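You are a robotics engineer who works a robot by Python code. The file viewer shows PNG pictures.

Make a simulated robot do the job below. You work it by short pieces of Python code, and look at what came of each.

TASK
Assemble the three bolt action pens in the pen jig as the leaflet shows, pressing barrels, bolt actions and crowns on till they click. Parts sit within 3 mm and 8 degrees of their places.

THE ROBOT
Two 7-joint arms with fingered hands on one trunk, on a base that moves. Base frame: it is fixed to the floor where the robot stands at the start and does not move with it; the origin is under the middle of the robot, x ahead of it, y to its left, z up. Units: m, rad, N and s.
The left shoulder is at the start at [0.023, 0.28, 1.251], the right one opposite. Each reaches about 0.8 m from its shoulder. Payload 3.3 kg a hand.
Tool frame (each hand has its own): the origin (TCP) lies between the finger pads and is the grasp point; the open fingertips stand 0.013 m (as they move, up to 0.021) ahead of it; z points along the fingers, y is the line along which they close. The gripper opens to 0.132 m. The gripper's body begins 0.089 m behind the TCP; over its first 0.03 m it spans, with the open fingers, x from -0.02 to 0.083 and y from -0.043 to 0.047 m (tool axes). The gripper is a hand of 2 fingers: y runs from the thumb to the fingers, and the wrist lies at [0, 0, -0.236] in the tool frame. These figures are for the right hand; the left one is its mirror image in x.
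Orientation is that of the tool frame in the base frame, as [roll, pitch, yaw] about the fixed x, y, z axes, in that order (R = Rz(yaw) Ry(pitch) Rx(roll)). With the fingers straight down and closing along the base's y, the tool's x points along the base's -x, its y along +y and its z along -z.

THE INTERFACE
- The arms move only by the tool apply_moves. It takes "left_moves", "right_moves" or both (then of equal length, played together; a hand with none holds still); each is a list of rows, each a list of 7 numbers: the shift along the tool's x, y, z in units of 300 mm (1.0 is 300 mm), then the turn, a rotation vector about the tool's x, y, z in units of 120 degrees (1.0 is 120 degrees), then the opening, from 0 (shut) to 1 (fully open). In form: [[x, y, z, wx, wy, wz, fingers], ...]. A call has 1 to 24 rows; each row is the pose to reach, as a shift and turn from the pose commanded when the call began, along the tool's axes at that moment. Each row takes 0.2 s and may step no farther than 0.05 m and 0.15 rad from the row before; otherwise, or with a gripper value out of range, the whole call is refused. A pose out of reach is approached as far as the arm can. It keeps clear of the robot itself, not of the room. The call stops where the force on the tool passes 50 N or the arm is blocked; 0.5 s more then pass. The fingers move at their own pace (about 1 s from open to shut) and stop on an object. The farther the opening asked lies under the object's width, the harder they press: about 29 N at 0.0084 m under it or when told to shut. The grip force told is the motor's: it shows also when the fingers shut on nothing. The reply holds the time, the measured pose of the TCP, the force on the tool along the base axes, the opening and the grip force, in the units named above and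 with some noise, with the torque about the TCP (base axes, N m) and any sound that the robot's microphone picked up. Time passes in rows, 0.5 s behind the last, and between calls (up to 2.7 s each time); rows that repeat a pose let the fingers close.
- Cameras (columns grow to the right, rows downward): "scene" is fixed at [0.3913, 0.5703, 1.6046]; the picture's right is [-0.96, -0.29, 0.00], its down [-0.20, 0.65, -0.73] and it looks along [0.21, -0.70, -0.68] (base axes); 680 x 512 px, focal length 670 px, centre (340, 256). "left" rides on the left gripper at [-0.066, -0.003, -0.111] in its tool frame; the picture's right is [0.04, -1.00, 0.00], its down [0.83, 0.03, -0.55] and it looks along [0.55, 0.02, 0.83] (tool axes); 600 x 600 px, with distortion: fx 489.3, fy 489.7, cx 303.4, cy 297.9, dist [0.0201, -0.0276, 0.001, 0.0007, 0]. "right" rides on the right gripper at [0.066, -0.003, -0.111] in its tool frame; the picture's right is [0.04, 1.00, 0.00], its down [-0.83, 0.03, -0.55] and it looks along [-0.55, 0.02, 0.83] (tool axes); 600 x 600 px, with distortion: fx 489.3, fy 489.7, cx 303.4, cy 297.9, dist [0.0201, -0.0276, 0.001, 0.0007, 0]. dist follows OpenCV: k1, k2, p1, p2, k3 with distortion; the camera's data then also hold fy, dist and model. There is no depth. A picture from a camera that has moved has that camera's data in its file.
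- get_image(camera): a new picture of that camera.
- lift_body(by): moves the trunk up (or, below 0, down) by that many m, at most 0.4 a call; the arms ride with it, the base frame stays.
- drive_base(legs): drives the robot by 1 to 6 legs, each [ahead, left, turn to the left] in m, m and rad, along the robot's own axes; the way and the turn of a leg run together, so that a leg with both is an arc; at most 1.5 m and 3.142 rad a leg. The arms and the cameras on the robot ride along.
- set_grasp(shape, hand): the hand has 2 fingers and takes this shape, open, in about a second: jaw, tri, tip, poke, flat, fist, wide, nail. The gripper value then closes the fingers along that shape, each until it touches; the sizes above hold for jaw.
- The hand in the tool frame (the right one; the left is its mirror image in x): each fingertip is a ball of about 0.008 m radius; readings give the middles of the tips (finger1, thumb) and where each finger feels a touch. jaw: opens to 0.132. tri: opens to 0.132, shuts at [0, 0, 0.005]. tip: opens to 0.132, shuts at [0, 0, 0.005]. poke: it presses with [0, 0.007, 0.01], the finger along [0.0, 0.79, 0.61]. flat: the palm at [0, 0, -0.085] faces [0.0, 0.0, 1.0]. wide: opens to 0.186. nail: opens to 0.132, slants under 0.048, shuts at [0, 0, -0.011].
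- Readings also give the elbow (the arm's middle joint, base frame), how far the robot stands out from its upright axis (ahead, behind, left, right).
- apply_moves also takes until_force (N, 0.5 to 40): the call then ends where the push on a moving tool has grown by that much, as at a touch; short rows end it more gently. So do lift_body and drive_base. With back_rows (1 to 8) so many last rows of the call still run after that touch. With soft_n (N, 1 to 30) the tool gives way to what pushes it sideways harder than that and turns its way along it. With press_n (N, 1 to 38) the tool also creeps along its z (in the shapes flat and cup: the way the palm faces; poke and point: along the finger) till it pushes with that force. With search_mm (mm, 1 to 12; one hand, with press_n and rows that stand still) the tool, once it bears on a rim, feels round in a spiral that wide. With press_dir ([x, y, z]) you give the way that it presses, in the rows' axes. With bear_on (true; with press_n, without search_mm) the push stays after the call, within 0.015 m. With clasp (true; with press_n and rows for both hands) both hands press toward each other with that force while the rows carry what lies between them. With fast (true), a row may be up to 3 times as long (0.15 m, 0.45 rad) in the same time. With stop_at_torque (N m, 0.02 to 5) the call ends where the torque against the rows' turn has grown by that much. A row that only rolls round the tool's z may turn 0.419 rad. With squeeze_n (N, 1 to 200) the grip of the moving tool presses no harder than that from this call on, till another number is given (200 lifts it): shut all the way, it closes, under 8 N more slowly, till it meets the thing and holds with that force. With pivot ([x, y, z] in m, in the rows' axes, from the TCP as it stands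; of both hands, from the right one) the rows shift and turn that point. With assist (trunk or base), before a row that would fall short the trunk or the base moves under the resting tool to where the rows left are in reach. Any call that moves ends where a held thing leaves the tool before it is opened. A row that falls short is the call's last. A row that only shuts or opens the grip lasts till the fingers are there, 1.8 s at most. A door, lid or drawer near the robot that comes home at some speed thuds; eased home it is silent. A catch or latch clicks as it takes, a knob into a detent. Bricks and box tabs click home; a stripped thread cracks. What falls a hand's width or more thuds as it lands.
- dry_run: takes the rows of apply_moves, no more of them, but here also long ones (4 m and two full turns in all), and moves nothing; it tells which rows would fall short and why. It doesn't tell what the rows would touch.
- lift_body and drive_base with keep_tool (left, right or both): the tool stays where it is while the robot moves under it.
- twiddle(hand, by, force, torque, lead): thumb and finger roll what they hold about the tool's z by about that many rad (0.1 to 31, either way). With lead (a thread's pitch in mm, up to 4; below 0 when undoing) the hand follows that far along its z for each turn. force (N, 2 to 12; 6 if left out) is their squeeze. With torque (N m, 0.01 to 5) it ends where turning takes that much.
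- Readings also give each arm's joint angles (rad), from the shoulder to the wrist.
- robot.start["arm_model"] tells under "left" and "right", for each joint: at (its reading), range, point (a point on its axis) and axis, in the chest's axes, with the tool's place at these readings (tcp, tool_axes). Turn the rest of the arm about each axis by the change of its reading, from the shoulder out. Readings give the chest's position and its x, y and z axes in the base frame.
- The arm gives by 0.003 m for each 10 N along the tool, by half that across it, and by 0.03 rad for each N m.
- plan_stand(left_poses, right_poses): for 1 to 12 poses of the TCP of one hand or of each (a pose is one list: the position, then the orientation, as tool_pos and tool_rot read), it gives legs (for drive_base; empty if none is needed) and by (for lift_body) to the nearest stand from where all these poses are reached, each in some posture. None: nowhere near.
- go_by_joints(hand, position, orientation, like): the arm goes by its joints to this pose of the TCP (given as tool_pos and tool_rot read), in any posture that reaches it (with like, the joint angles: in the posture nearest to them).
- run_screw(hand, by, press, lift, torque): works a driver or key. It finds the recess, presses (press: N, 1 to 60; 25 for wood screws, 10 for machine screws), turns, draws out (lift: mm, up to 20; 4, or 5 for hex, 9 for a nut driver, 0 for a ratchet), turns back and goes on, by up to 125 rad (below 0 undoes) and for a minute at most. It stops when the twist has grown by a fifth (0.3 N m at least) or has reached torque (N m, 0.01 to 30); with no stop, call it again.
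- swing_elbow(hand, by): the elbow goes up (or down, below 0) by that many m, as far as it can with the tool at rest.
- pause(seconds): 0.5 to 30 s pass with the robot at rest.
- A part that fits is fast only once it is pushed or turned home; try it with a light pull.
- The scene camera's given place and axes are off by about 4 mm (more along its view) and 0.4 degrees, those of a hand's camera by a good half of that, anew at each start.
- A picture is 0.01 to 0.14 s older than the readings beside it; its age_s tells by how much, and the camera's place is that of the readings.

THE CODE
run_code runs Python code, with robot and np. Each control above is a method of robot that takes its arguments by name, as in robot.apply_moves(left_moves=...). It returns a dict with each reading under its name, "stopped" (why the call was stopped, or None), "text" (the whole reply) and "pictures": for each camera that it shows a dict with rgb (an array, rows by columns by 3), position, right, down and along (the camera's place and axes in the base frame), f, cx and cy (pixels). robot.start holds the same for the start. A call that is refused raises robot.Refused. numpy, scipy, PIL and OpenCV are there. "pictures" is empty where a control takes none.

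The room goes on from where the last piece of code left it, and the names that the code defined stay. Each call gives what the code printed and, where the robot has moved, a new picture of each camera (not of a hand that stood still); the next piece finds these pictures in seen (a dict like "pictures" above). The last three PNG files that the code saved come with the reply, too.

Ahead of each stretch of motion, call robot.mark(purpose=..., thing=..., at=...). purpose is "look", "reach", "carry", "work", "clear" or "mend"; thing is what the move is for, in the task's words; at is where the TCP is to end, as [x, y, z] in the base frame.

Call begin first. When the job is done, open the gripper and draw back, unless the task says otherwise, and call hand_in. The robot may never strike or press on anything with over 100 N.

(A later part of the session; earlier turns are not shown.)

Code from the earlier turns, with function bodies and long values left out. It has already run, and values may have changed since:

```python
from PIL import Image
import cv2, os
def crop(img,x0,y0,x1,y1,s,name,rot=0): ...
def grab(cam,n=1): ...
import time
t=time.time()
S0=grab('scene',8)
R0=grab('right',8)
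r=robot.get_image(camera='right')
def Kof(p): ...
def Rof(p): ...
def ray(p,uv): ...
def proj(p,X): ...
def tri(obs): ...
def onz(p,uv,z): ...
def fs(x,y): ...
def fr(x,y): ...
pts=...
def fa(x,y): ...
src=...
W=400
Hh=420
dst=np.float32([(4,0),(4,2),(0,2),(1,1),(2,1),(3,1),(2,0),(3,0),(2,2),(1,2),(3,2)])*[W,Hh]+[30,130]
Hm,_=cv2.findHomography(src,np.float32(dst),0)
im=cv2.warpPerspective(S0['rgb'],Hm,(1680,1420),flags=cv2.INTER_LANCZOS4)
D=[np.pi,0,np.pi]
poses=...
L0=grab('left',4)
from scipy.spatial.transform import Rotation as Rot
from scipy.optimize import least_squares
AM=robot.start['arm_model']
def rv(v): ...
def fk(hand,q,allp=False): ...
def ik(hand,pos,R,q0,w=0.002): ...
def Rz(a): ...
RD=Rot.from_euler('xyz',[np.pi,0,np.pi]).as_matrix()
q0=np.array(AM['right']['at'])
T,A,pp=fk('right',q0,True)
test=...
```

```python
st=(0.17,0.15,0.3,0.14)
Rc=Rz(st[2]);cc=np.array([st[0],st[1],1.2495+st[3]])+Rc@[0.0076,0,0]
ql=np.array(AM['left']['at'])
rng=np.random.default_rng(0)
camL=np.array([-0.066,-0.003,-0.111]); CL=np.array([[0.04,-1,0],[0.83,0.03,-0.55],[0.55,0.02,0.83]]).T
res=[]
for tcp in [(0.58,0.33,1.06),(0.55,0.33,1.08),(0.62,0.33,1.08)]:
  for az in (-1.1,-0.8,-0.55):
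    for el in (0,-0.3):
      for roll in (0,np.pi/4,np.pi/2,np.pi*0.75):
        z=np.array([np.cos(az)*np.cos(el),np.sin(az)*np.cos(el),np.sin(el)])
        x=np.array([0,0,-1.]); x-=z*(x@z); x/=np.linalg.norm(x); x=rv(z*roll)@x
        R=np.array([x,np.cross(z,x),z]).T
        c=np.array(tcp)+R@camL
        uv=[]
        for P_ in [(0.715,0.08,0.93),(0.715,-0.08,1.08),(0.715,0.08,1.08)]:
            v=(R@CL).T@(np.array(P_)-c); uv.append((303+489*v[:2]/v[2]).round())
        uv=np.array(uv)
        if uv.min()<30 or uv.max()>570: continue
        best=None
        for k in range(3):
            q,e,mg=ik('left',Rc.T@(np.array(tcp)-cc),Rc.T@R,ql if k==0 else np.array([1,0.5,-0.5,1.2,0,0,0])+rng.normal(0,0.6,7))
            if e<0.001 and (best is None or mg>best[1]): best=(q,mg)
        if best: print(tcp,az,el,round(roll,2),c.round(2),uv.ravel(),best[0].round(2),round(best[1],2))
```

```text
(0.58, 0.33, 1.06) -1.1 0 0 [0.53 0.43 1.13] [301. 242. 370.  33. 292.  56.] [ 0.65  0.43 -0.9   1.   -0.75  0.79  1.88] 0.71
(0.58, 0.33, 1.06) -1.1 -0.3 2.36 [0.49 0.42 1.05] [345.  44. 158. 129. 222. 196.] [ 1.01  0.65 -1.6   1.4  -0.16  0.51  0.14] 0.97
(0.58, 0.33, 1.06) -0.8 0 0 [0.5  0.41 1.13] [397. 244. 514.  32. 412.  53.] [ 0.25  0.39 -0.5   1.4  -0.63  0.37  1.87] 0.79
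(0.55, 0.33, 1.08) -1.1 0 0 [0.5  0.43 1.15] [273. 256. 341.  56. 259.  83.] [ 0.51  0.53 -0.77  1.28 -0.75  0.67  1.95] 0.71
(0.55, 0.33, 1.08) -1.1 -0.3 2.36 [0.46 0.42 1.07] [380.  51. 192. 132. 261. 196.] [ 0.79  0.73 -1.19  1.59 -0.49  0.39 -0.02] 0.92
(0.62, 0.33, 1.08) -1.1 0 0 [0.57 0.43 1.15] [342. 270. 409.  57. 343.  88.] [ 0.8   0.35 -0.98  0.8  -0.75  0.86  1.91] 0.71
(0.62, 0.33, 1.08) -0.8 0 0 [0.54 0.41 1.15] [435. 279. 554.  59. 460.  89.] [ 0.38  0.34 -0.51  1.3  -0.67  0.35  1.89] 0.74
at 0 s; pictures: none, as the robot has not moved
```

```python
for tcp in [(0.60,0.33,1.03),(0.63,0.33,1.03)]:
  for az in (-1.25,-1.1,-0.9):
    for el in (-0.65,-0.8):
      for roll in (2.7,np.pi):
        z=np.array([np.cos(az)*np.cos(el),np.sin(az)*np.cos(el),np.sin(el)])
        x=np.array([0,0,-1.]); x-=z*(x@z); x/=np.linalg.norm(x); x=rv(z*roll)@x
        R=np.array([x,np.cross(z,x),z]).T
        c=np.array(tcp)+R@camL
        uv=[]
        for P_ in [(0.715,0.08,0.93),(0.715,-0.08,1.08),(0.715,0.08,1.08),(0.48,0.17,0.9),(0.54,-0.18,0.93)]:
            v=(R@CL).T@(np.array(P_)-c); uv.append((303+489*v[:2]/v[2]).round())
        uv=np.array(uv)
        q,e,mg=ik('left',Rc.T@(np.array(tcp)-cc),Rc.T@R,np.array([1.2,0.65,-1.6,1.2,-0.2,0.5,-0.6]))
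        T,A,pp=fk('left',q,True)
        print(tcp,az,el,round(roll,2),c.round(2),uv.ravel(),q.round(2),round(e,3),round(mg,2),'elbow',(Rc@pp[3]+cc).round(2))
```

```text
(0.6, 0.33, 1.03) -1.25 -0.65 2.7 [0.54 0.44 1.05] [ 296.  203.  178.  344.  238.  374.  -10. -103.   50.  158.] [ 1.17  0.43 -1.51  1.13 -0.73  0.45 -0.4 ] 0.0 0.74 elbow [0.33 0.59 1.29]
(0.6, 0.33, 1.03) -1.25 -0.65 3.14 [0.56 0.45 1.04] [343. 196. 295. 367. 350. 377. -17.  66. 132. 247.] [ 1.16  0.43 -1.48  1.12 -0.76  0.44 -0.86] 0.0 0.71 elbow [0.32 0.59 1.28]
(0.6, 0.33, 1.03) -1.25 -0.8 2.7 [0.54 0.44 1.07] [277. 251. 158. 402. 222. 425. -10. -38.  29. 219.] [ 1.25  0.39 -1.55  1.17 -0.82  0.33 -0.32] 0.0 0.65 elbow [0.34 0.58 1.31]
(0.6, 0.33, 1.03) -1.25 -0.8 3.14 [0.56 0.45 1.06] [344. 248. 297. 426. 353. 430.   4. 116. 136. 304.] [ 1.26  0.39 -1.55  1.17 -0.82  0.33 -0.76] 0.0 0.65 elbow [0.34 0.58 1.31]
(0.6, 0.33, 1.03) -1.1 -0.65 2.7 [0.52 0.43 1.05] [ 249.  185.  119.  326.  188.  358.  -78. -179.  -29.  120.] [ 1.07  0.51 -1.39  1.33 -0.69  0.22 -0.29] 0.0 0.78 elbow [0.3  0.61 1.27]
(0.6, 0.33, 1.03) -1.1 -0.65 3.14 [0.54 0.45 1.04] [294. 198. 238. 369. 299. 378. -87.  37.  62. 243.] [ 1.08  0.52 -1.41  1.33 -0.67  0.23 -0.72] 0.0 0.79 elbow [0.3  0.61 1.27]
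(0.6, 0.33, 1.03) -1.1 -0.8 2.7 [0.52 0.43 1.07] [ 231.  235.   96.  384.  170.  410.  -68. -107.  -49.  182.] [ 1.2   0.46 -1.5   1.35 -0.76  0.14 -0.17] 0.0 0.71 elbow [0.32 0.6  1.29]
(0.6, 0.33, 1.03) -1.1 -0.8 3.14 [0.55 0.44 1.06] [296. 251. 237. 427. 300. 431. -58.  87.  67. 299.] [ 1.18  0.46 -1.46  1.34 -0.78  0.13 -0.62] 0.0 0.68 elbow [0.32 0.6  1.29]
(0.6, 0.33, 1.03) -0.9 -0.65 2.7 [0.5  0.41 1.05] [ 185.  156.   30.  299.  118.  337. -191. -324. -163.   51.] [ 1.15  0.59 -1.64  1.56 -0.38  0.    0.  ] 0.0 0.93 elbow [0.29 0.63 1.28]
(0.6, 0.33, 1.03) -0.9 -0.65 3.14 [0.52 0.43 1.04] [ 227.  198.  158.  373.  231.  381. -200.  -20.  -46.  234.] [ 1.16  0.59 -1.67  1.56 -0.36  0.01 -0.42] 0.0 0.9 elbow [0.29 0.63 1.29]
(0.6, 0.33, 1.03) -0.9 -0.8 2.7 [0.5  0.41 1.07] [ 167.  207.    3.  358.   97.  390. -161. -233. -181.  116.] [ 1.19  0.52 -1.55  1.54 -0.64 -0.08  0.06] 0.0 0.83 elbow [0.31 0.61 1.29]
(0.6, 0.33, 1.03) -0.9 -0.8 3.14 [0.52 0.43 1.06] [ 231.  250.  155.  430.  230.  433. -155.   32.  -40.  288.] [ 1.2   0.52 -1.58  1.54 -0.62 -0.08 -0.36] 0.0 0.85 elbow [0.31 0.61 1.3 ]
(0.63, 0.33, 1.03) -1.25 -0.65 2.7 [0.57 0.44 1.05] [ 266.  187.  152.  336.  204.  365.  -92. -158.   20.  145.] [ 1.22  0.29 -1.55  0.87 -0.76  0.57 -0.46] 0.0 0.69 elbow [0.35 0.56 1.29]
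(0.63, 0.33, 1.03) -1.25 -0.65 3.14 [0.59 0.45 1.04] [309. 194. 269. 368. 315. 379. -86.  57. 106. 246.] [ 1.22  0.29 -1.56  0.87 -0.75  0.57 -0.9 ] 0.0 0.69 elbow [0.35 0.56 1.29]
(0.63, 0.33, 1.03) -1.25 -0.8 2.7 [0.57 0.44 1.07] [248. 236. 130. 394. 187. 416. -85. -87.  -0. 206.] [ 1.3   0.26 -1.61  0.92 -0.82  0.46 -0.37] 0.0 0.65 elbow [0.36 0.55 1.31]
(0.63, 0.33, 1.03) -1.25 -0.8 3.14 [0.59 0.45 1.06] [311. 246. 270. 426. 317. 431. -59. 107. 110. 304.] [ 1.3   0.26 -1.62  0.92 -0.82  0.46 -0.82] 0.0 0.65 elbow [0.36 0.55 1.31]
(0.63, 0.33, 1.03) -1.1 -0.65 2.7 [0.55 0.43 1.05] [ 219.  167.   90.  317.  154.  349. -182. -260.  -65.  103.] [ 1.11  0.4  -1.39  1.12 -0.73  0.3  -0.35] 0.0 0.74 elbow [0.32 0.58 1.27]
(0.63, 0.33, 1.03) -1.1 -0.65 3.14 [0.57 0.45 1.04] [ 260.  195.  211.  370.  265.  381. -172.   20.   33.  241.] [ 1.11  0.41 -1.39  1.12 -0.72  0.3  -0.78] 0.0 0.74 elbow [0.32 0.58 1.27]
(0.63, 0.33, 1.03) -1.1 -0.8 2.7 [0.55 0.43 1.07] [ 201.  218.   66.  376.  135.  401. -161. -177.  -85.  166.] [ 1.22  0.36 -1.49  1.13 -0.79  0.22 -0.23] 0.0 0.68 elbow [0.34 0.57 1.3 ]
(0.63, 0.33, 1.03) -1.1 -0.8 3.14 [0.58 0.44 1.06] [ 263.  246.  210.  428.  265.  433. -134.   71.   38.  297.] [ 1.22  0.36 -1.49  1.13 -0.79  0.22 -0.68] 0.0 0.67 elbow [0.34 0.57 1.3 ]
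(0.63, 0.33, 1.03) -0.9 -0.65 2.7 [0.53 0.41 1.05] [ 154.  135.   -3.  290.   81.  328. -349. -472. -213.   26.] [ 1.13  0.51 -1.55  1.39 -0.46  0.07 -0.05] 0.0 0.91 elbow [0.31 0.61 1.28]
(0.63, 0.33, 1.03) -0.9 -0.65 3.14 [0.55 0.43 1.04] [ 193.  192.  129.  375.  196.  384. -320.  -55.  -84.  230.] [ 1.    0.49 -1.31  1.37 -0.62  0.01 -0.62] 0.0 0.84 elbow [0.3  0.6  1.25]
(0.63, 0.33, 1.03) -0.9 -0.8 2.7 [0.53 0.41 1.07] [ 137.  187.  -31.  349.   58.  380. -290. -354. -229.   92.] [ 1.14  0.43 -1.42  1.35 -0.73 -0.05 -0.04] 0.0 0.73 elbow [0.32 0.59 1.28]
(0.63, 0.33, 1.03) -0.9 -0.8 3.14 [0.55 0.43 1.06] [ 198.  243.  125.  431.  194.  435. -258.   -1.  -76.  284.] [ 1.16  0.43 -1.44  1.36 -0.71 -0.04 -0.47] 0.0 0.75 elbow [0.32 0.59 1.28]
at 0 s; pictures: none, as the robot has not moved
```

```python
r=robot.get_image(camera='right'); print(r.keys())
ps=np.array([np.r_[robot.get_image(camera='right')['pictures']['right']['position']] for i in range(5)]); print(ps)
def eul(R): return Rot.from_matrix(R).as_euler('xyz').tolist()
def mat(e): return Rot.from_euler('xyz',e).as_matrix()
az,el=-1.3,-0.75
z=np.array([np.cos(az)*np.cos(el),np.sin(az)*np.cos(el),np.sin(el)])
x=np.array([0,0,1.]); x-=z*(x@z); x/=np.linalg.norm(x)
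RL=np.array([x,np.cross(z,x),z]).T
tcpL=np.array([0.61,0.32,1.075])
qL,e,mg=ik('left',Rc.T@(tcpL-cc),Rc.T@RL,np.array([1.2,0.4,-1.5,1.1,-0.8,0.4,-0.8])); print(qL,e,mg)
pL0=Rc.T@(tcpL-[st[0],st[1],0]); print(pL0)
robot.mark(purpose='reach',thing='pen jig',at=[0.391,-0.12,1.337])
r=robot.lift_body(by=0.14); print(r['text'])
robot.mark(purpose='clear',thing='left arm, out of the scene camera view',at=pL0.tolist())
r=robot.go_by_joints(hand='left',position=pL0.tolist(),orientation=eul(Rc.T@RL),like=qL.tolist()); print(r['text'])
R1=grab('right',3); L1=grab('left',3)
```

```text
dict_keys(['stopped', 'text', 'taken', 'pictures'])
[[ 0.3249 -0.1209  1.3088]
 [ 0.3249 -0.1209  1.3088]
 [ 0.3249 -0.1209  1.3088]
 [ 0.3249 -0.1209  1.3088]
 [ 0.3249 -0.1209  1.3088]]
[ 1.3555  0.3711 -1.5876  1.1591 -0.8193  0.4486 -0.7263] 4.878150993439931e-06 0.6467845328971236
[0.4706 0.0324 1.075 ]
time_s: 2.2
left_tool_pos: [0.4266, 0.243, 1.3717]
left_tool_rot: [3.141, -0.003, 3.14]
left_wrist_force: [0.9, -0.6, -0.6]
left_torque: [-0.02, -0.01, -0.02]
left_width: 0.1322
left_gripper_force: 0.1
left_shape: jaw
left_fingertips: [[0.0005, 0.0733, 0.0047], [0.0003, -0.0747, 0.0049]]
left_joint angles: [2.56, 0.049, -2.555, 1.157, -1.382, 1.218, -2.456]
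left_elbow: [0.2001, 0.2784, 1.6235]
right_tool_pos: [0.3922, -0.119, 1.3359]
right_tool_rot: [3.141, -0.003, -3.141]
right_wrist_force: [0.1, 0.1, -0.1]
right_torque: [0.01, 0.04, 0.02]
right_width: 0.1318
right_gripper_force: 0.0
right_shape: jaw
right_fingertips: [[-0.0002, 0.0735, 0.0051], [-0.0002, -0.0735, 0.0046]]
right_joint angles: [2.44, 0.003, -2.04, 1.283, -1.466, 0.949, 1.112]
right_elbow: [0.2155, -0.2555, 1.6056]
trunk travel left (down, up): [-0.673, 0.088]
robot x, y, heading: [-0.0002, 0.0004, -0.001]
stands out: [0.519, 0.28, 0.349, 0.342]
chest position: [0.0059, 0.0012, 1.3899]
chest axes: [[1.0, 0.0, -0.0052], [0.0, 1.0, -0.0004], [0.0052, 0.0004, 1.0]]
time_s: 4.6
left_tool_pos: [0.4721, 0.0326, 1.0743]
left_tool_rot: [3.133, -0.819, -1.594]
left_wrist_force: [-0.1, 1.2, -0.1]
left_torque: [0.01, -0.01, -0.01]
left_width: 0.1322
left_gripper_force: 0.0
left_shape: jaw
left_fingertips: [[0.0005, 0.0733, 0.0047], [0.0003, -0.0747, 0.0049]]
left_joint angles: [1.34, 0.365, -1.541, 1.145, -0.862, 0.429, -0.756]
left_elbow: [0.2916, 0.3563, 1.3261]
right_tool_pos: [0.3914, -0.1199, 1.3365]
right_tool_rot: [3.141, -0.003, -3.141]
right_wrist_force: [0.5, -0.2, 0.7]
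right_torque: [0.02, 0.02, 0.0]
right_width: 0.1318
right_gripper_force: 0.0
right_shape: jaw
right_fingertips: [[-0.0002, 0.0735, 0.0051], [-0.0002, -0.0735, 0.0046]]
right_joint angles: [2.442, 0.009, -2.037, 1.293, -1.461, 0.946, 1.122]
right_elbow: [0.2169, -0.2585, 1.6086]
trunk travel left (down, up): [-0.673, 0.088]
robot x, y, heading: [-0.0002, 0.0004, -0.001]
stands out: [0.556, 0.28, 0.424, 0.342]
chest position: [0.0054, 0.0001, 1.3916]
chest axes: [[1.0, 0.0, -0.0053], [0.0, 1.0, -0.0006], [0.0053, 0.0006, 1.0]]
at 5 s; pictures: scene, right, left
```

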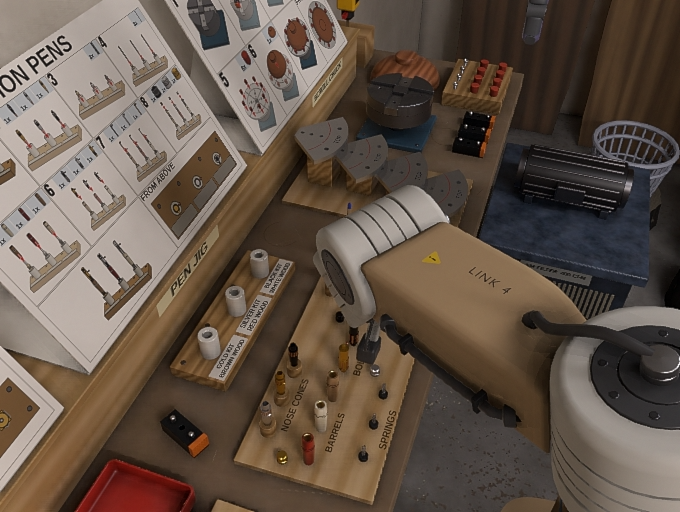

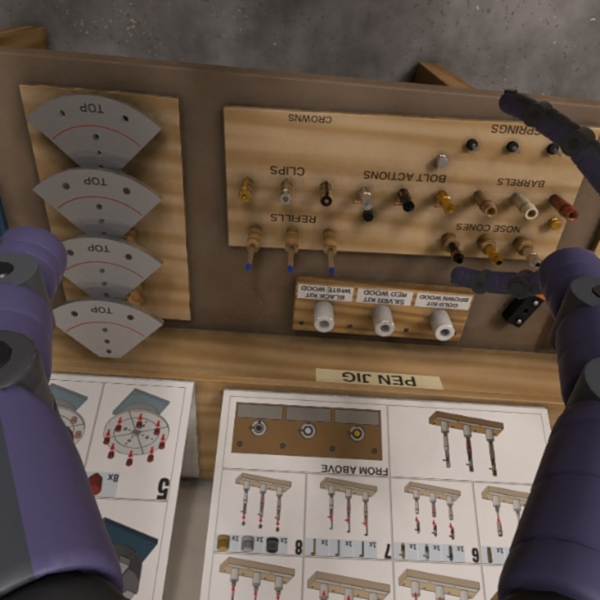

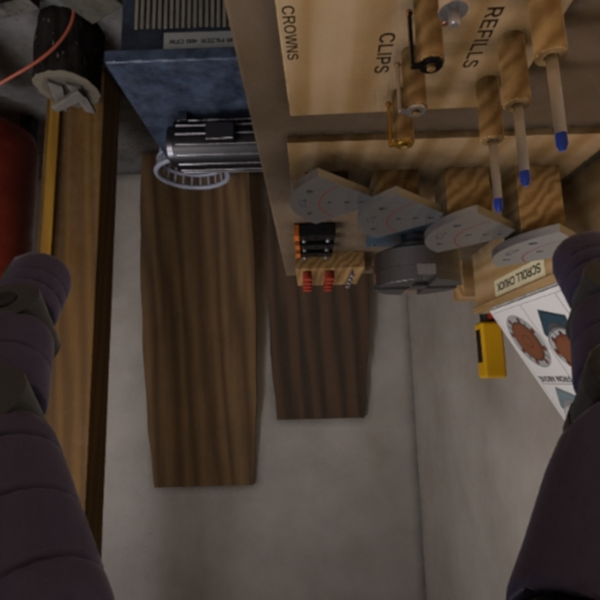

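```python
crop(L1['rgb'],370,0,600,230,5,'a.png',180)
robot.mark(purpose='reach',thing='pen jig',at=[0.579,0.151,1.336])
r=robot.drive_base(legs=[[0.191,0.123,0.3]]); print(r['text'])
R2=grab('right',4); L2=grab('left',4); S2=grab('scene',4)
crop(R2['rgb'],0,250,600,600,2.8,'b.png',180)
crop(L2['rgb'],60,60,460,460,3.5,'c.png',180)
```

```text
time_s: 6.6
left_tool_pos: [0.6145, 0.3187, 1.0708]
left_tool_rot: [3.134, -0.822, -1.297]
left_wrist_force: [-0.3, 0.2, 0.1]
left_torque: [0.0, 0.02, -0.02]
left_width: 0.1322
left_gripper_force: 0.0
left_shape: jaw
left_fingertips: [[0.0005, 0.0733, 0.0047], [0.0003, -0.0747, 0.0049]]
left_joint angles: [1.34, 0.368, -1.538, 1.159, -0.862, 0.421, -0.752]
left_elbow: [0.3491, 0.5784, 1.3292]
right_tool_pos: [0.5816, 0.1513, 1.3382]
right_tool_rot: [-3.139, -0.003, -2.845]
right_wrist_force: [0.3, 0.6, -0.5]
right_torque: [-0.02, 0.04, -0.01]
right_width: 0.1318
right_gripper_force: 0.0
right_shape: jaw
right_fingertips: [[-0.0002, 0.0735, 0.0051], [-0.0002, -0.0735, 0.0046]]
right_joint angles: [2.445, 0.017, -2.028, 1.307, -1.463, 0.941, 1.129]
right_elbow: [0.4526, -0.0376, 1.6069]
trunk travel left (down, up): [-0.673, 0.088]
robot x, y, heading: [0.1728, 0.15, 0.298]
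stands out: [0.557, 0.311, 0.427, 0.339]
chest position: [0.1791, 0.1524, 1.3911]
chest axes: [[0.9563, 0.2924, -0.0076], [-0.2924, 0.9563, -0.0024], [0.0065, 0.0045, 1.0]]
at 7 s; pictures: scene, right, left, a.png, b.png, c.png
```

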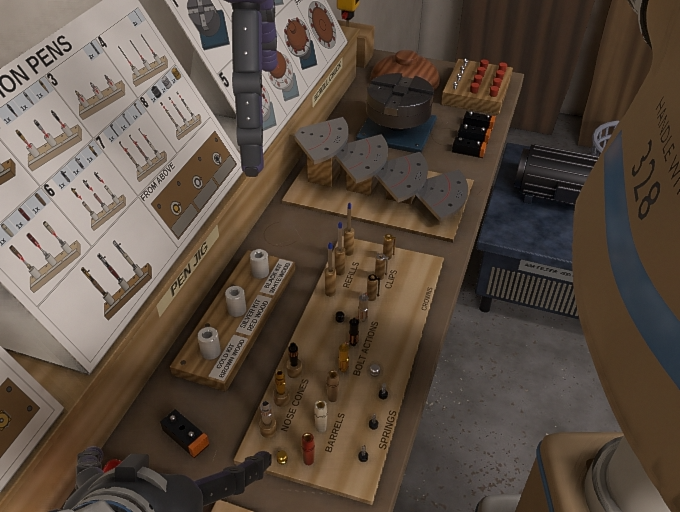

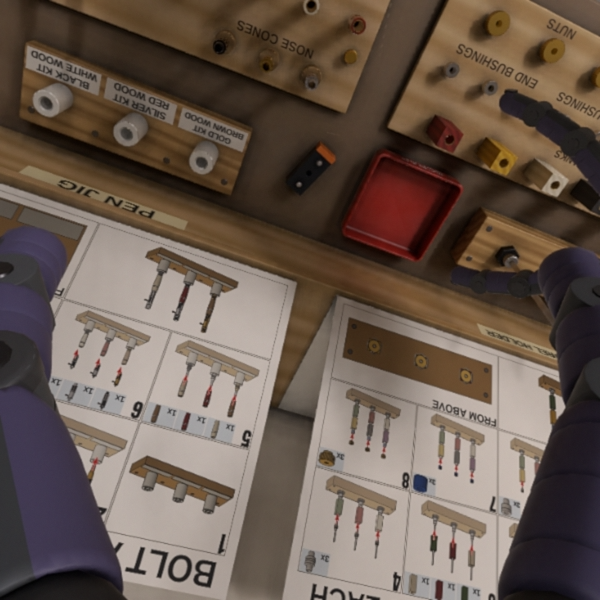

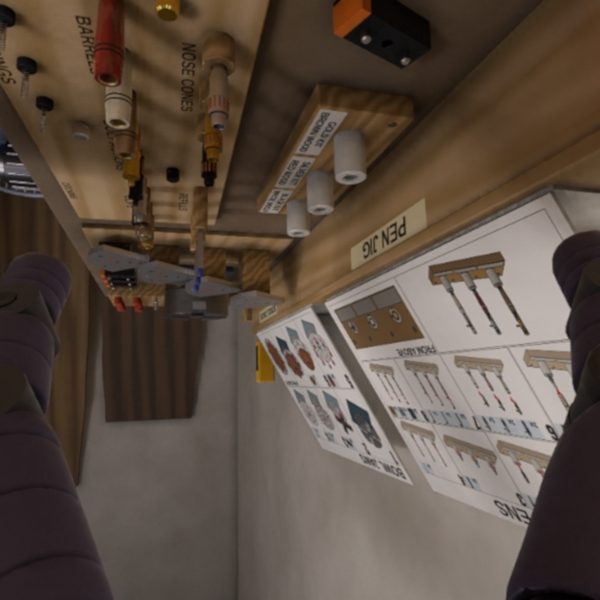

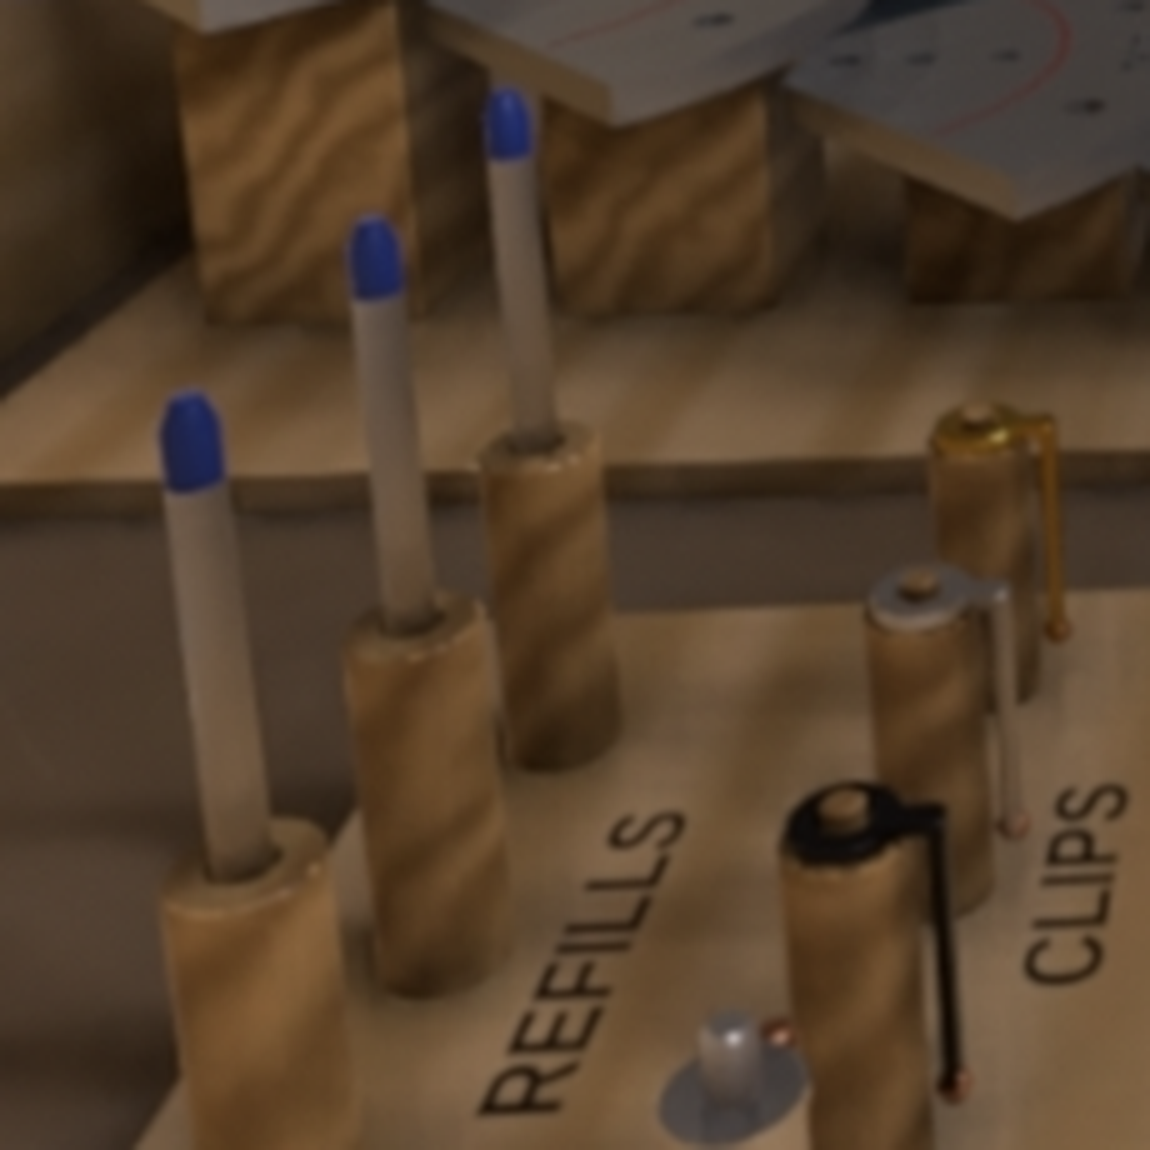

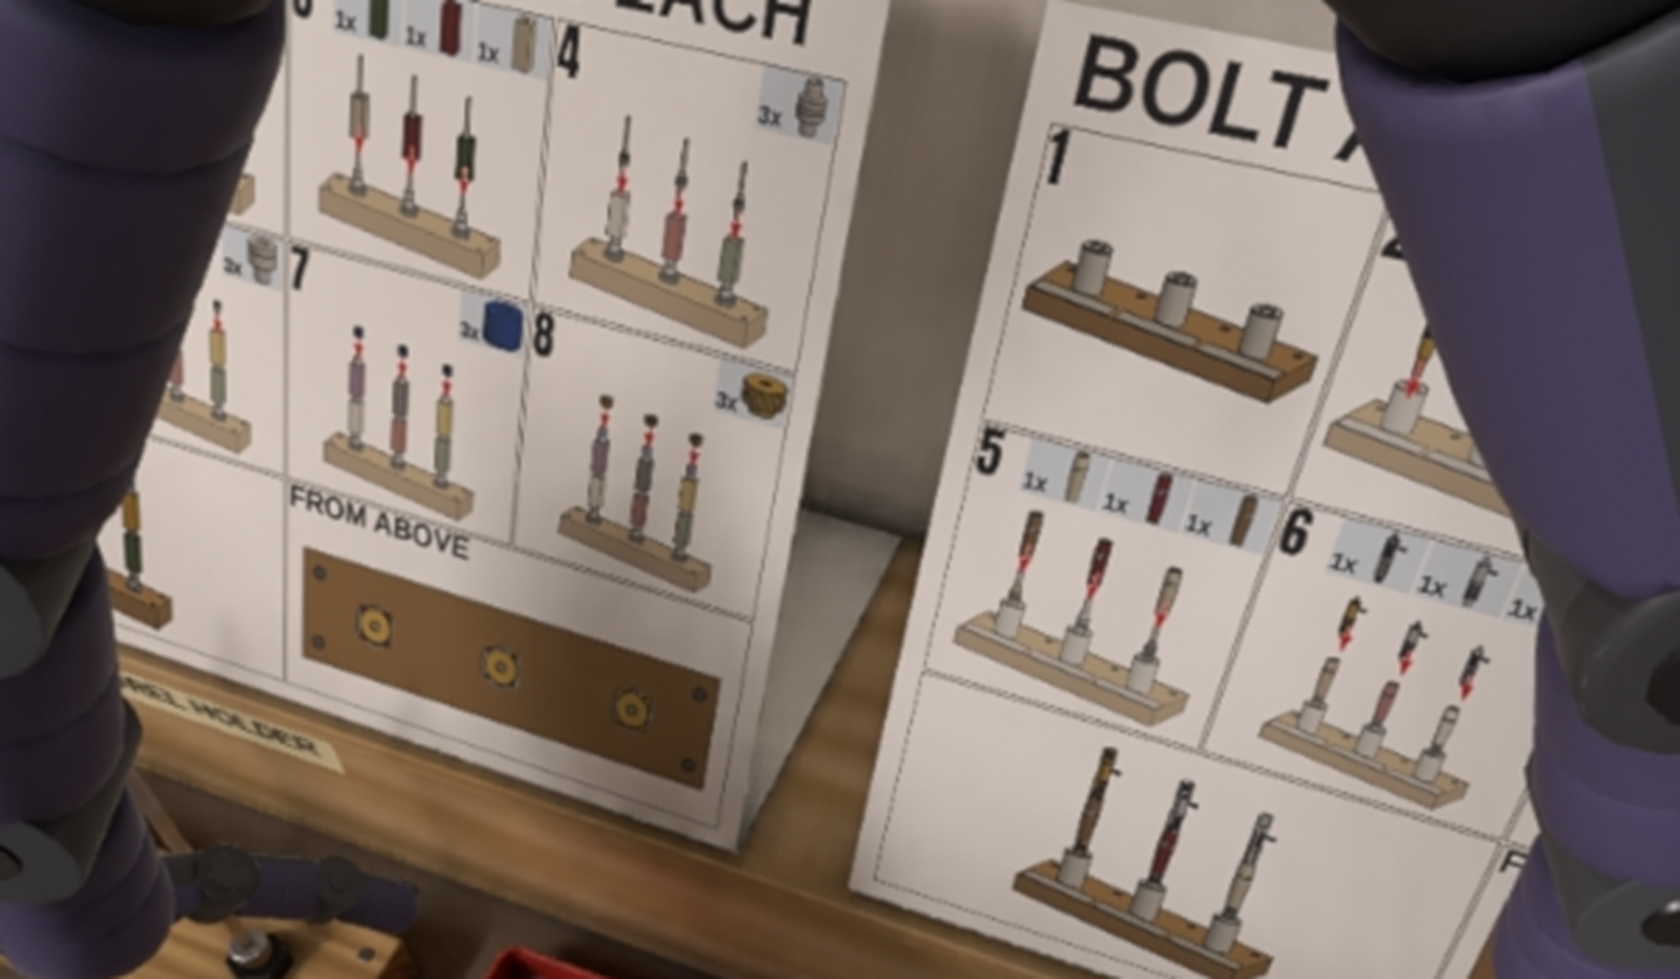

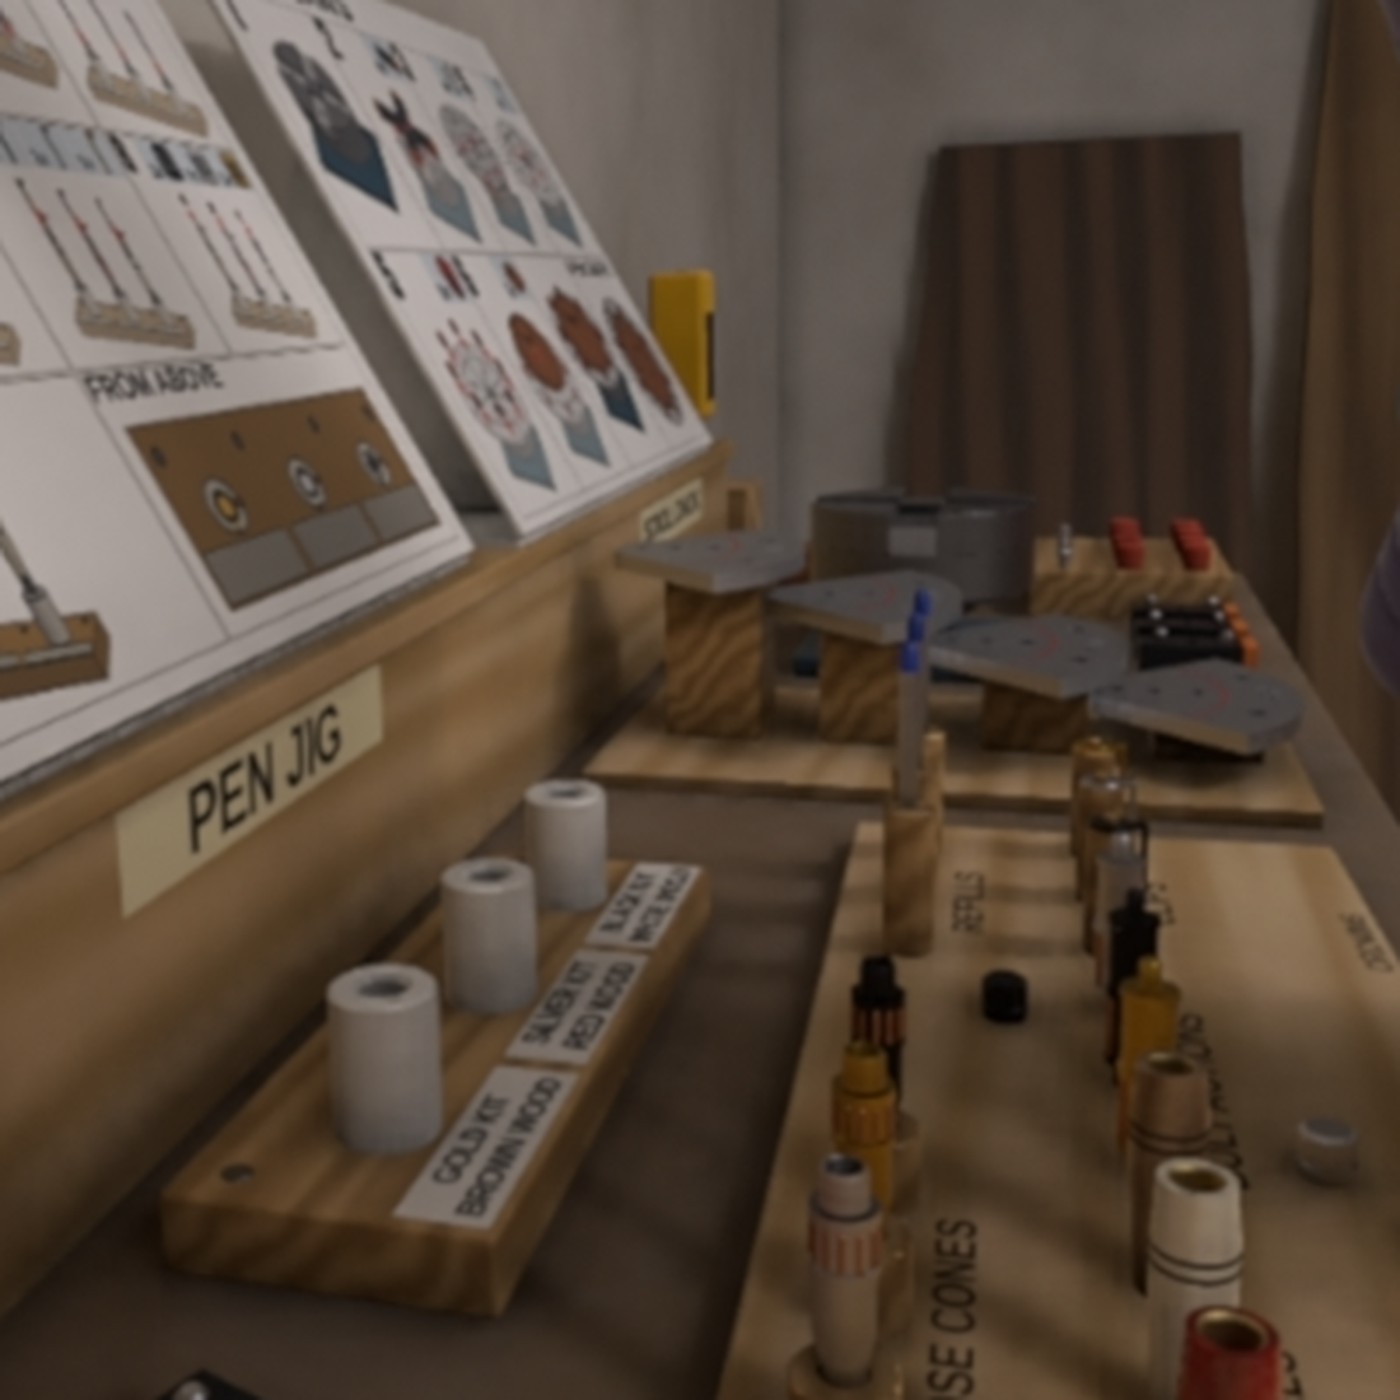

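```python
from scipy.spatial.transform import Slerp
from scipy.interpolate import splprep, splev
LOG=[]
class ST: pass
def upd(r):
    ST.r=r; ST.pos=np.array(r['right_tool_pos']); ST.R=mat(r['right_tool_rot']); LOG.append(r['text'])
upd(r); ST.cp=ST.pos.copy(); ST.cR=ST.R.copy(); ST.g=1.0
def resync(): ST.cp=ST.pos.copy(); ST.cR=ST.R.copy()
def brief(r):
    ex=[l for l in r['text'].split('\n') if not l.startswith(('left_','right_tool','right_wrist','right_torque','right_width','right_gripper','right_shape','right_elbow','right_joint','trunk','robot x','stands','chest','time_s'))]
    e=Rot.from_matrix(ST.R@RD.T).as_euler('xyz')
    print('t',r['time_s'],'pos',ST.pos,'err mm',((ST.pos-ST.cp)*1e3).round(1),'tilt/yaw',e.round(3),'F',r['right_wrist_force'],'T',r['right_torque'],'w',r['right_width'],'gf',r['right_gripper_force'],'stop',r['stopped'],ex)
def rows_for(poses):
    rows=[]
    for p,R,g in poses:
        d=ST.cR.T@(np.array(p)-ST.cp)/0.3
        w=Rot.from_matrix(ST.cR.T@R).as_rotvec()/np.radians(120)
        rows.append([*map(float,d),*map(float,w),float(g)])
    return rows
def play(poses,quiet=False,**kw):
    r=robot.apply_moves(right_moves=rows_for(poses),**kw); upd(r)
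    ST.cp=np.array(poses[-1][0],float); ST.cR=poses[-1][1]; ST.g=poses[-1][2]
    if not quiet: brief(r)
    if r['stopped'] or 'press_n' in kw or 'soft_n' in kw: resync()
    return r
def path(pts,R=None,g=None,step=0.04,rad=0.03,gfrac=(0,1),rfrac=(0,1),nmin=1):
    P_=[ST.cp]+[np.array(p,float) for p in pts]
    R=ST.cR if R is None else R; g=ST.g if g is None else g
    Q=[P_[0]]
    for i in range(1,len(P_)-1):
        a,b,c=P_[i-1],P_[i],P_[i+1]
        la,lc=np.linalg.norm(a-b),np.linalg.norm(c-b)
        A=b+(a-b)/la*min(rad,la*.5); C=b+(c-b)/lc*min(rad,lc*.5)
        for t in np.linspace(0,1,12): Q.append((1-t)**2*A+2*t*(1-t)*b+t*t*C)
    Q.append(P_[-1]); Q=np.array(Q)
    s=np.r_[0,np.cumsum(np.linalg.norm(np.diff(Q,axis=0),axis=1))]; L=s[-1]
    w=Rot.from_matrix(ST.cR.T@R).as_rotvec(); ang=np.linalg.norm(w)
    for n in range(nmin,25):
        u=np.arange(1,n+1)/n; e=0.45*u+0.55*(1-np.cos(np.pi*u))/2
        er=np.clip((0.5*e+0.5*u-rfrac[0])/(rfrac[1]-rfrac[0]),0,1)
        if np.diff(np.r_[0,e]).max()*L<=step and np.diff(np.r_[0,er]).max()*ang<=0.145: break
    out=[]
    for k in range(n):
        p=np.array([np.interp(e[k]*L,s,Q[:,j]) for j in range(3)]) if L>1e-9 else Q[-1]
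        eg=np.clip((u[k]-gfrac[0])/(gfrac[1]-gfrac[0]),0,1)
        out.append((p,ST.cR@rv(w*er[k]),ST.g+(g-ST.g)*eg))
    return out
def go(pts,R=None,g=None,step=0.04,rad=0.03,gfrac=(0,1),rfrac=(0,1),nmin=1,**kw):
    return play(path(pts,R,g,step,rad,gfrac,rfrac,nmin),**kw)
def mark(p,t,at): robot.mark(purpose=p,thing=t,at=[float(a) for a in at])
def shot(n=3,cam='right'):
    p=grab(cam,n); p['tp']=ST.pos.copy(); p['tR']=ST.R.copy(); return p
mark('reach','gold nose cone',[0.6,0.12,0.935])
go([(0.595,0.11,1.10)],R=RD)
R3=shot(4)
crop(R3['rgb'],0,0,600,330,2.8,'a.png',180)
```

```text
t 9.3 pos [0.5928 0.1067 1.0975] err mm [-2.2 -3.3 -2.5] tilt/yaw [-0.005 -0.001  0.002] F [0.4, -0.9, 0.7] T [-0.01, -0.04, -0.01] w 0.1318 gf 0.0 stop None ['right_fingertips: [[-0.0002, 0.0735, 0.0051], [-0.0002, -0.0735, 0.0046]]', "right joints allow a turn about the tool's z of: [1.396, -4.887]"]
at 9 s; pictures: scene, right, a.png
```

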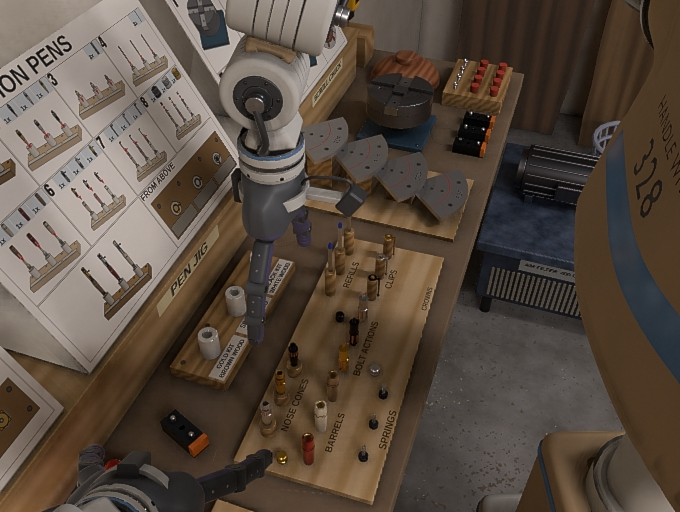

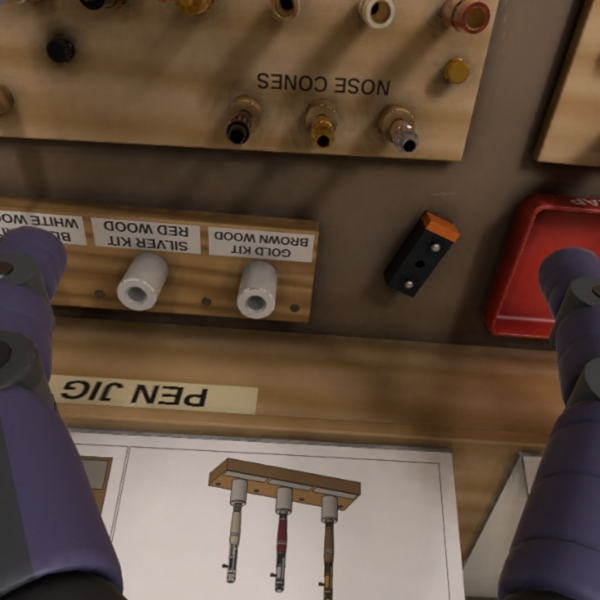

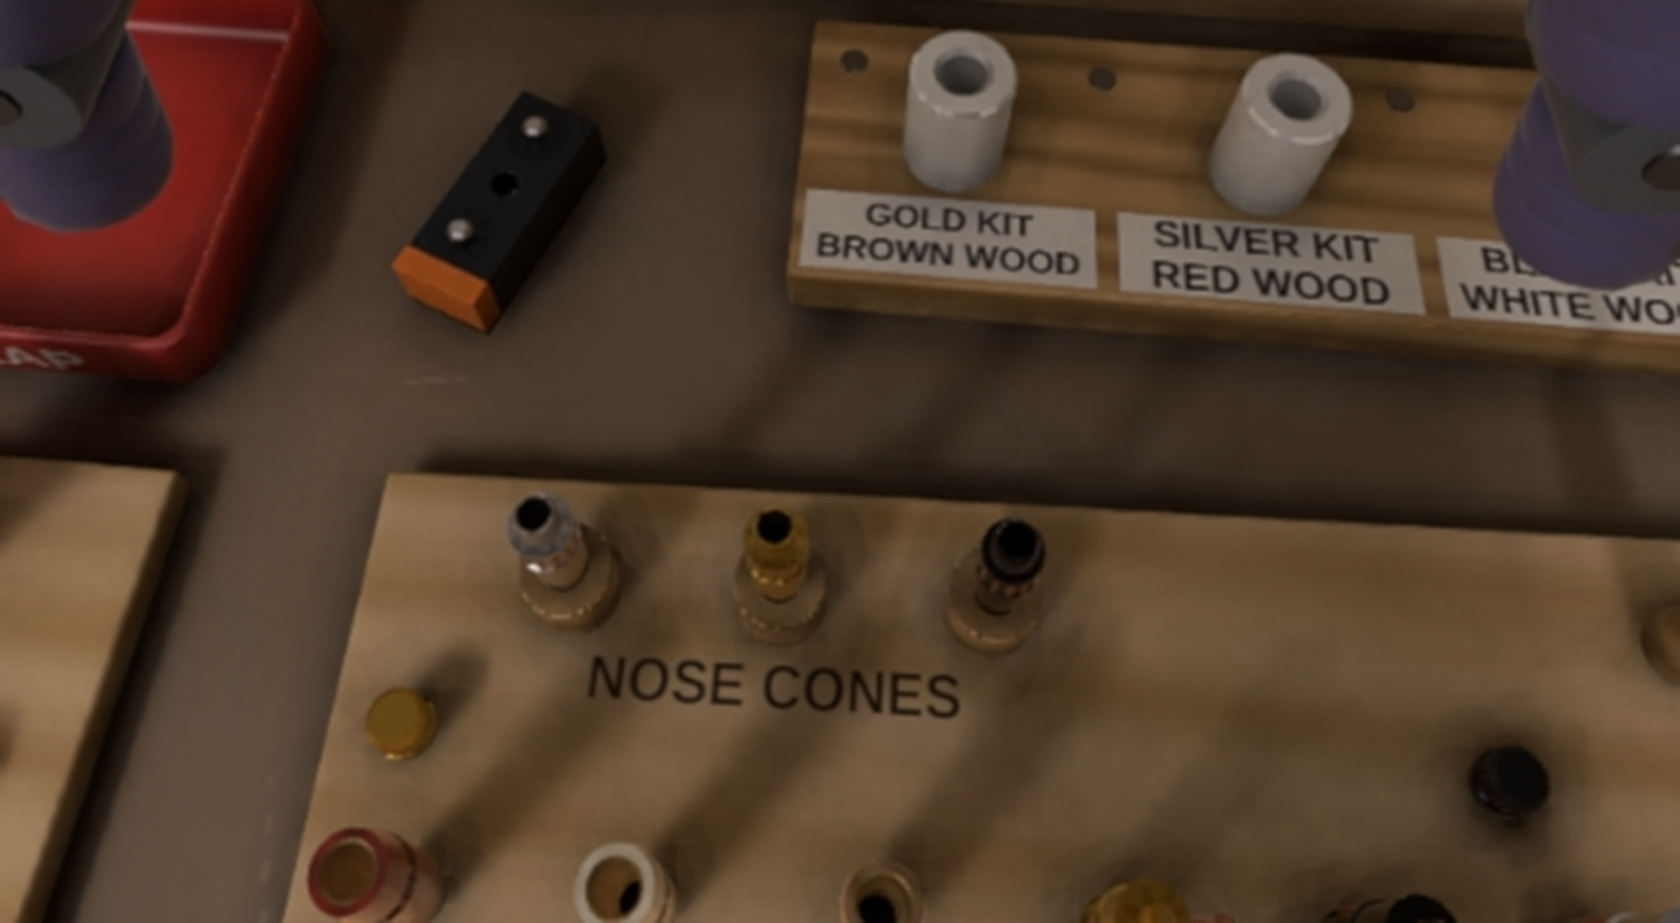

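```python
def parse(text,key):
    for l in text.split('\n'):
        if l.startswith(key+':'): return eval(l.split(':',1)[1])
lst=[(R0,[0.3911,-0.1197,1.1966],[3.141,-0.001,-3.141]),(R1,[0.3914,-0.1199,1.3365],[3.141,-0.003,-3.141]),(R2,[0.5816,0.1513,1.3382],[-3.139,-0.003,-2.845]),(R3,ST.pos,eul(ST.R)),(seen['right'],ST.pos,eul(ST.R))]
for p,tp,te in lst:
    T=mat(te); print(p['position'],T.T@(p['position']-np.array(tp)),Rot.from_matrix(T.T@Rof(p)).as_rotvec(),p['age_s'])
print(ST.r['pictures'].keys())
print(ST.r['text'])
q=grab('right',1); print(q['position'])
```

```text
[ 0.3249 -0.1209  1.3088] [ 0.0663 -0.0011 -0.1121] [-0.4639 -0.4467  1.4813] 0.045
[ 0.3261 -0.1208  1.449 ] [ 0.0656 -0.0008 -0.1123] [-0.4649 -0.4506  1.4817] 0.02
[0.5192 0.1293 1.4486] [ 0.0664 -0.0031 -0.1102] [-0.4662 -0.4483  1.4799] 0.019
[0.527  0.1065 1.2094] [ 0.0657 -0.0006 -0.112 ] [-0.4663 -0.4448  1.4831] 0.032
[0.527  0.1065 1.2094] [ 0.0657 -0.0006 -0.112 ] [-0.4663 -0.4448  1.4831] 0.032
dict_keys([])
time_s: 9.3
left_tool_pos: [0.6123, 0.3162, 1.0737]
left_tool_rot: [3.134, -0.822, -1.3]
left_wrist_force: [1.0, -0.7, -0.1]
left_torque: [-0.02, -0.01, 0.03]
left_width: 0.1322
left_gripper_force: 0.1
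left_shape: jaw
left_fingertips: [[0.0005, 0.0733, 0.0047], [0.0003, -0.0747, 0.0049]]
left_joint angles: [1.342, 0.367, -1.541, 1.148, -0.862, 0.429, -0.756]
left_elbow: [0.3464, 0.5761, 1.3272]
right_tool_pos: [0.5928, 0.1067, 1.0975]
right_tool_rot: [-3.137, 0.001, -3.14]
right_wrist_force: [0.4, -0.9, 0.7]
right_torque: [-0.01, -0.04, -0.01]
right_width: 0.1318
right_gripper_force: 0.0
right_shape: jaw
right_fingertips: [[-0.0002, 0.0735, 0.0051], [-0.0002, -0.0735, 0.0046]]
right_joint angles: [1.934, 0.253, -2.077, 1.728, -1.115, 0.279, 1.745]
right_elbow: [0.55, -0.0792, 1.4803]
right joints allow a turn about the tool's z of: [1.396, -4.887]
trunk travel left (down, up): [-0.673, 0.088]
robot x, y, heading: [0.1723, 0.1496, 0.298]
stands out: [0.557, 0.312, 0.423, 0.394]
chest position: [0.1766, 0.1497, 1.3907]
chest axes: [[0.9565, 0.2917, -0.0057], [-0.2917, 0.9565, -0.0002], [0.0054, 0.0018, 1.0]]
[0.527  0.1065 1.2094]
at 9 s; pictures: none, as the robot has not moved
```

```python
resync(); ST.cR=RD.copy()
for p in (R0,R1,R2,R3): p['cam']='right'
for p in (L1,L2): p['cam']='left'
for p in (S0,S2): p['cam']='scene'
CAL={'right':np.zeros(6),'left':np.zeros(6),'scene':np.zeros(6)}
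def cal(p,d=None):
    d=CAL[p['cam']] if d is None else d
    R=Rof(p); R2_=R@rv(d[3:]); q=dict(p); q['position']=np.array(p['position'])+R@d[:3]
    q['right'],q['down'],q['along']=R2_.T; return q
def fproj(p,X):
    Xc=(np.asarray(X)-p['position'])@Rof(p); x=Xc[...,0]/Xc[...,2]; y=Xc[...,1]/Xc[...,2]
    k1,k2,p1,p2,_=p.get('dist',np.zeros(5)); r2=x*x+y*y; f=1+k1*r2+k2*r2*r2
    u=(x*f+2*p1*x*y+p2*(r2+2*x*x))*p['f']+p['cx']; v=(y*f+p1*(r2+2*y*y)+2*p2*x*y)*p.get('fy',p['f'])+p['cy']
    bad=(Xc[...,2]<0.01)|(r2>1.2)
    return np.stack([np.where(bad,-99,u),np.where(bad,-99,v)],-1)
def ortho(p,o,a,b,w,h,res):
    ii,jj=np.meshgrid(np.arange(w),np.arange(h))
    X=np.array(o)+ii[...,None]*res*np.array(a)+jj[...,None]*res*np.array(b)
    uv=fproj(p,X).astype(np.float32)
    return cv2.remap(p['rgb'],uv[...,0],uv[...,1],cv2.INTER_CUBIC)
# rough plane heights
print(tri([(R0,(203,144)),(R1,(224,107))]),tri([(R3,(461,160)),(R2,(346,112))]))
print(tri([(R3,(207,301)),(R0,fr(518,590)),(R2,(167,163))]))
views=[R0,R1,R2,R3,S2,L1,L2]
ims=[ortho(p,(0.78,0.26,0.887),(0,-1,0),(-1,0,0),620,440,0.0008) for p in views]
ims.append(ims[0]*0)
Image.fromarray(np.vstack([np.hstack(ims[i:i+2]) for i in range(0,8,2)])).save('a.png')
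```

```text
(array([ 0.4587, -0.2082,  0.855 ]), [0.0003494044038264108, 0.00034940440382638384]) (array([0.6225, 0.2117, 0.897 ]), [0.0008440980838079959, 0.0008440980838077023])
(array([0.7413, 0.0407, 0.8947]), [0.0007375429337239464, 0.0019161854046622893, 0.0013064627375390784])
at 9 s; pictures: a.png
```

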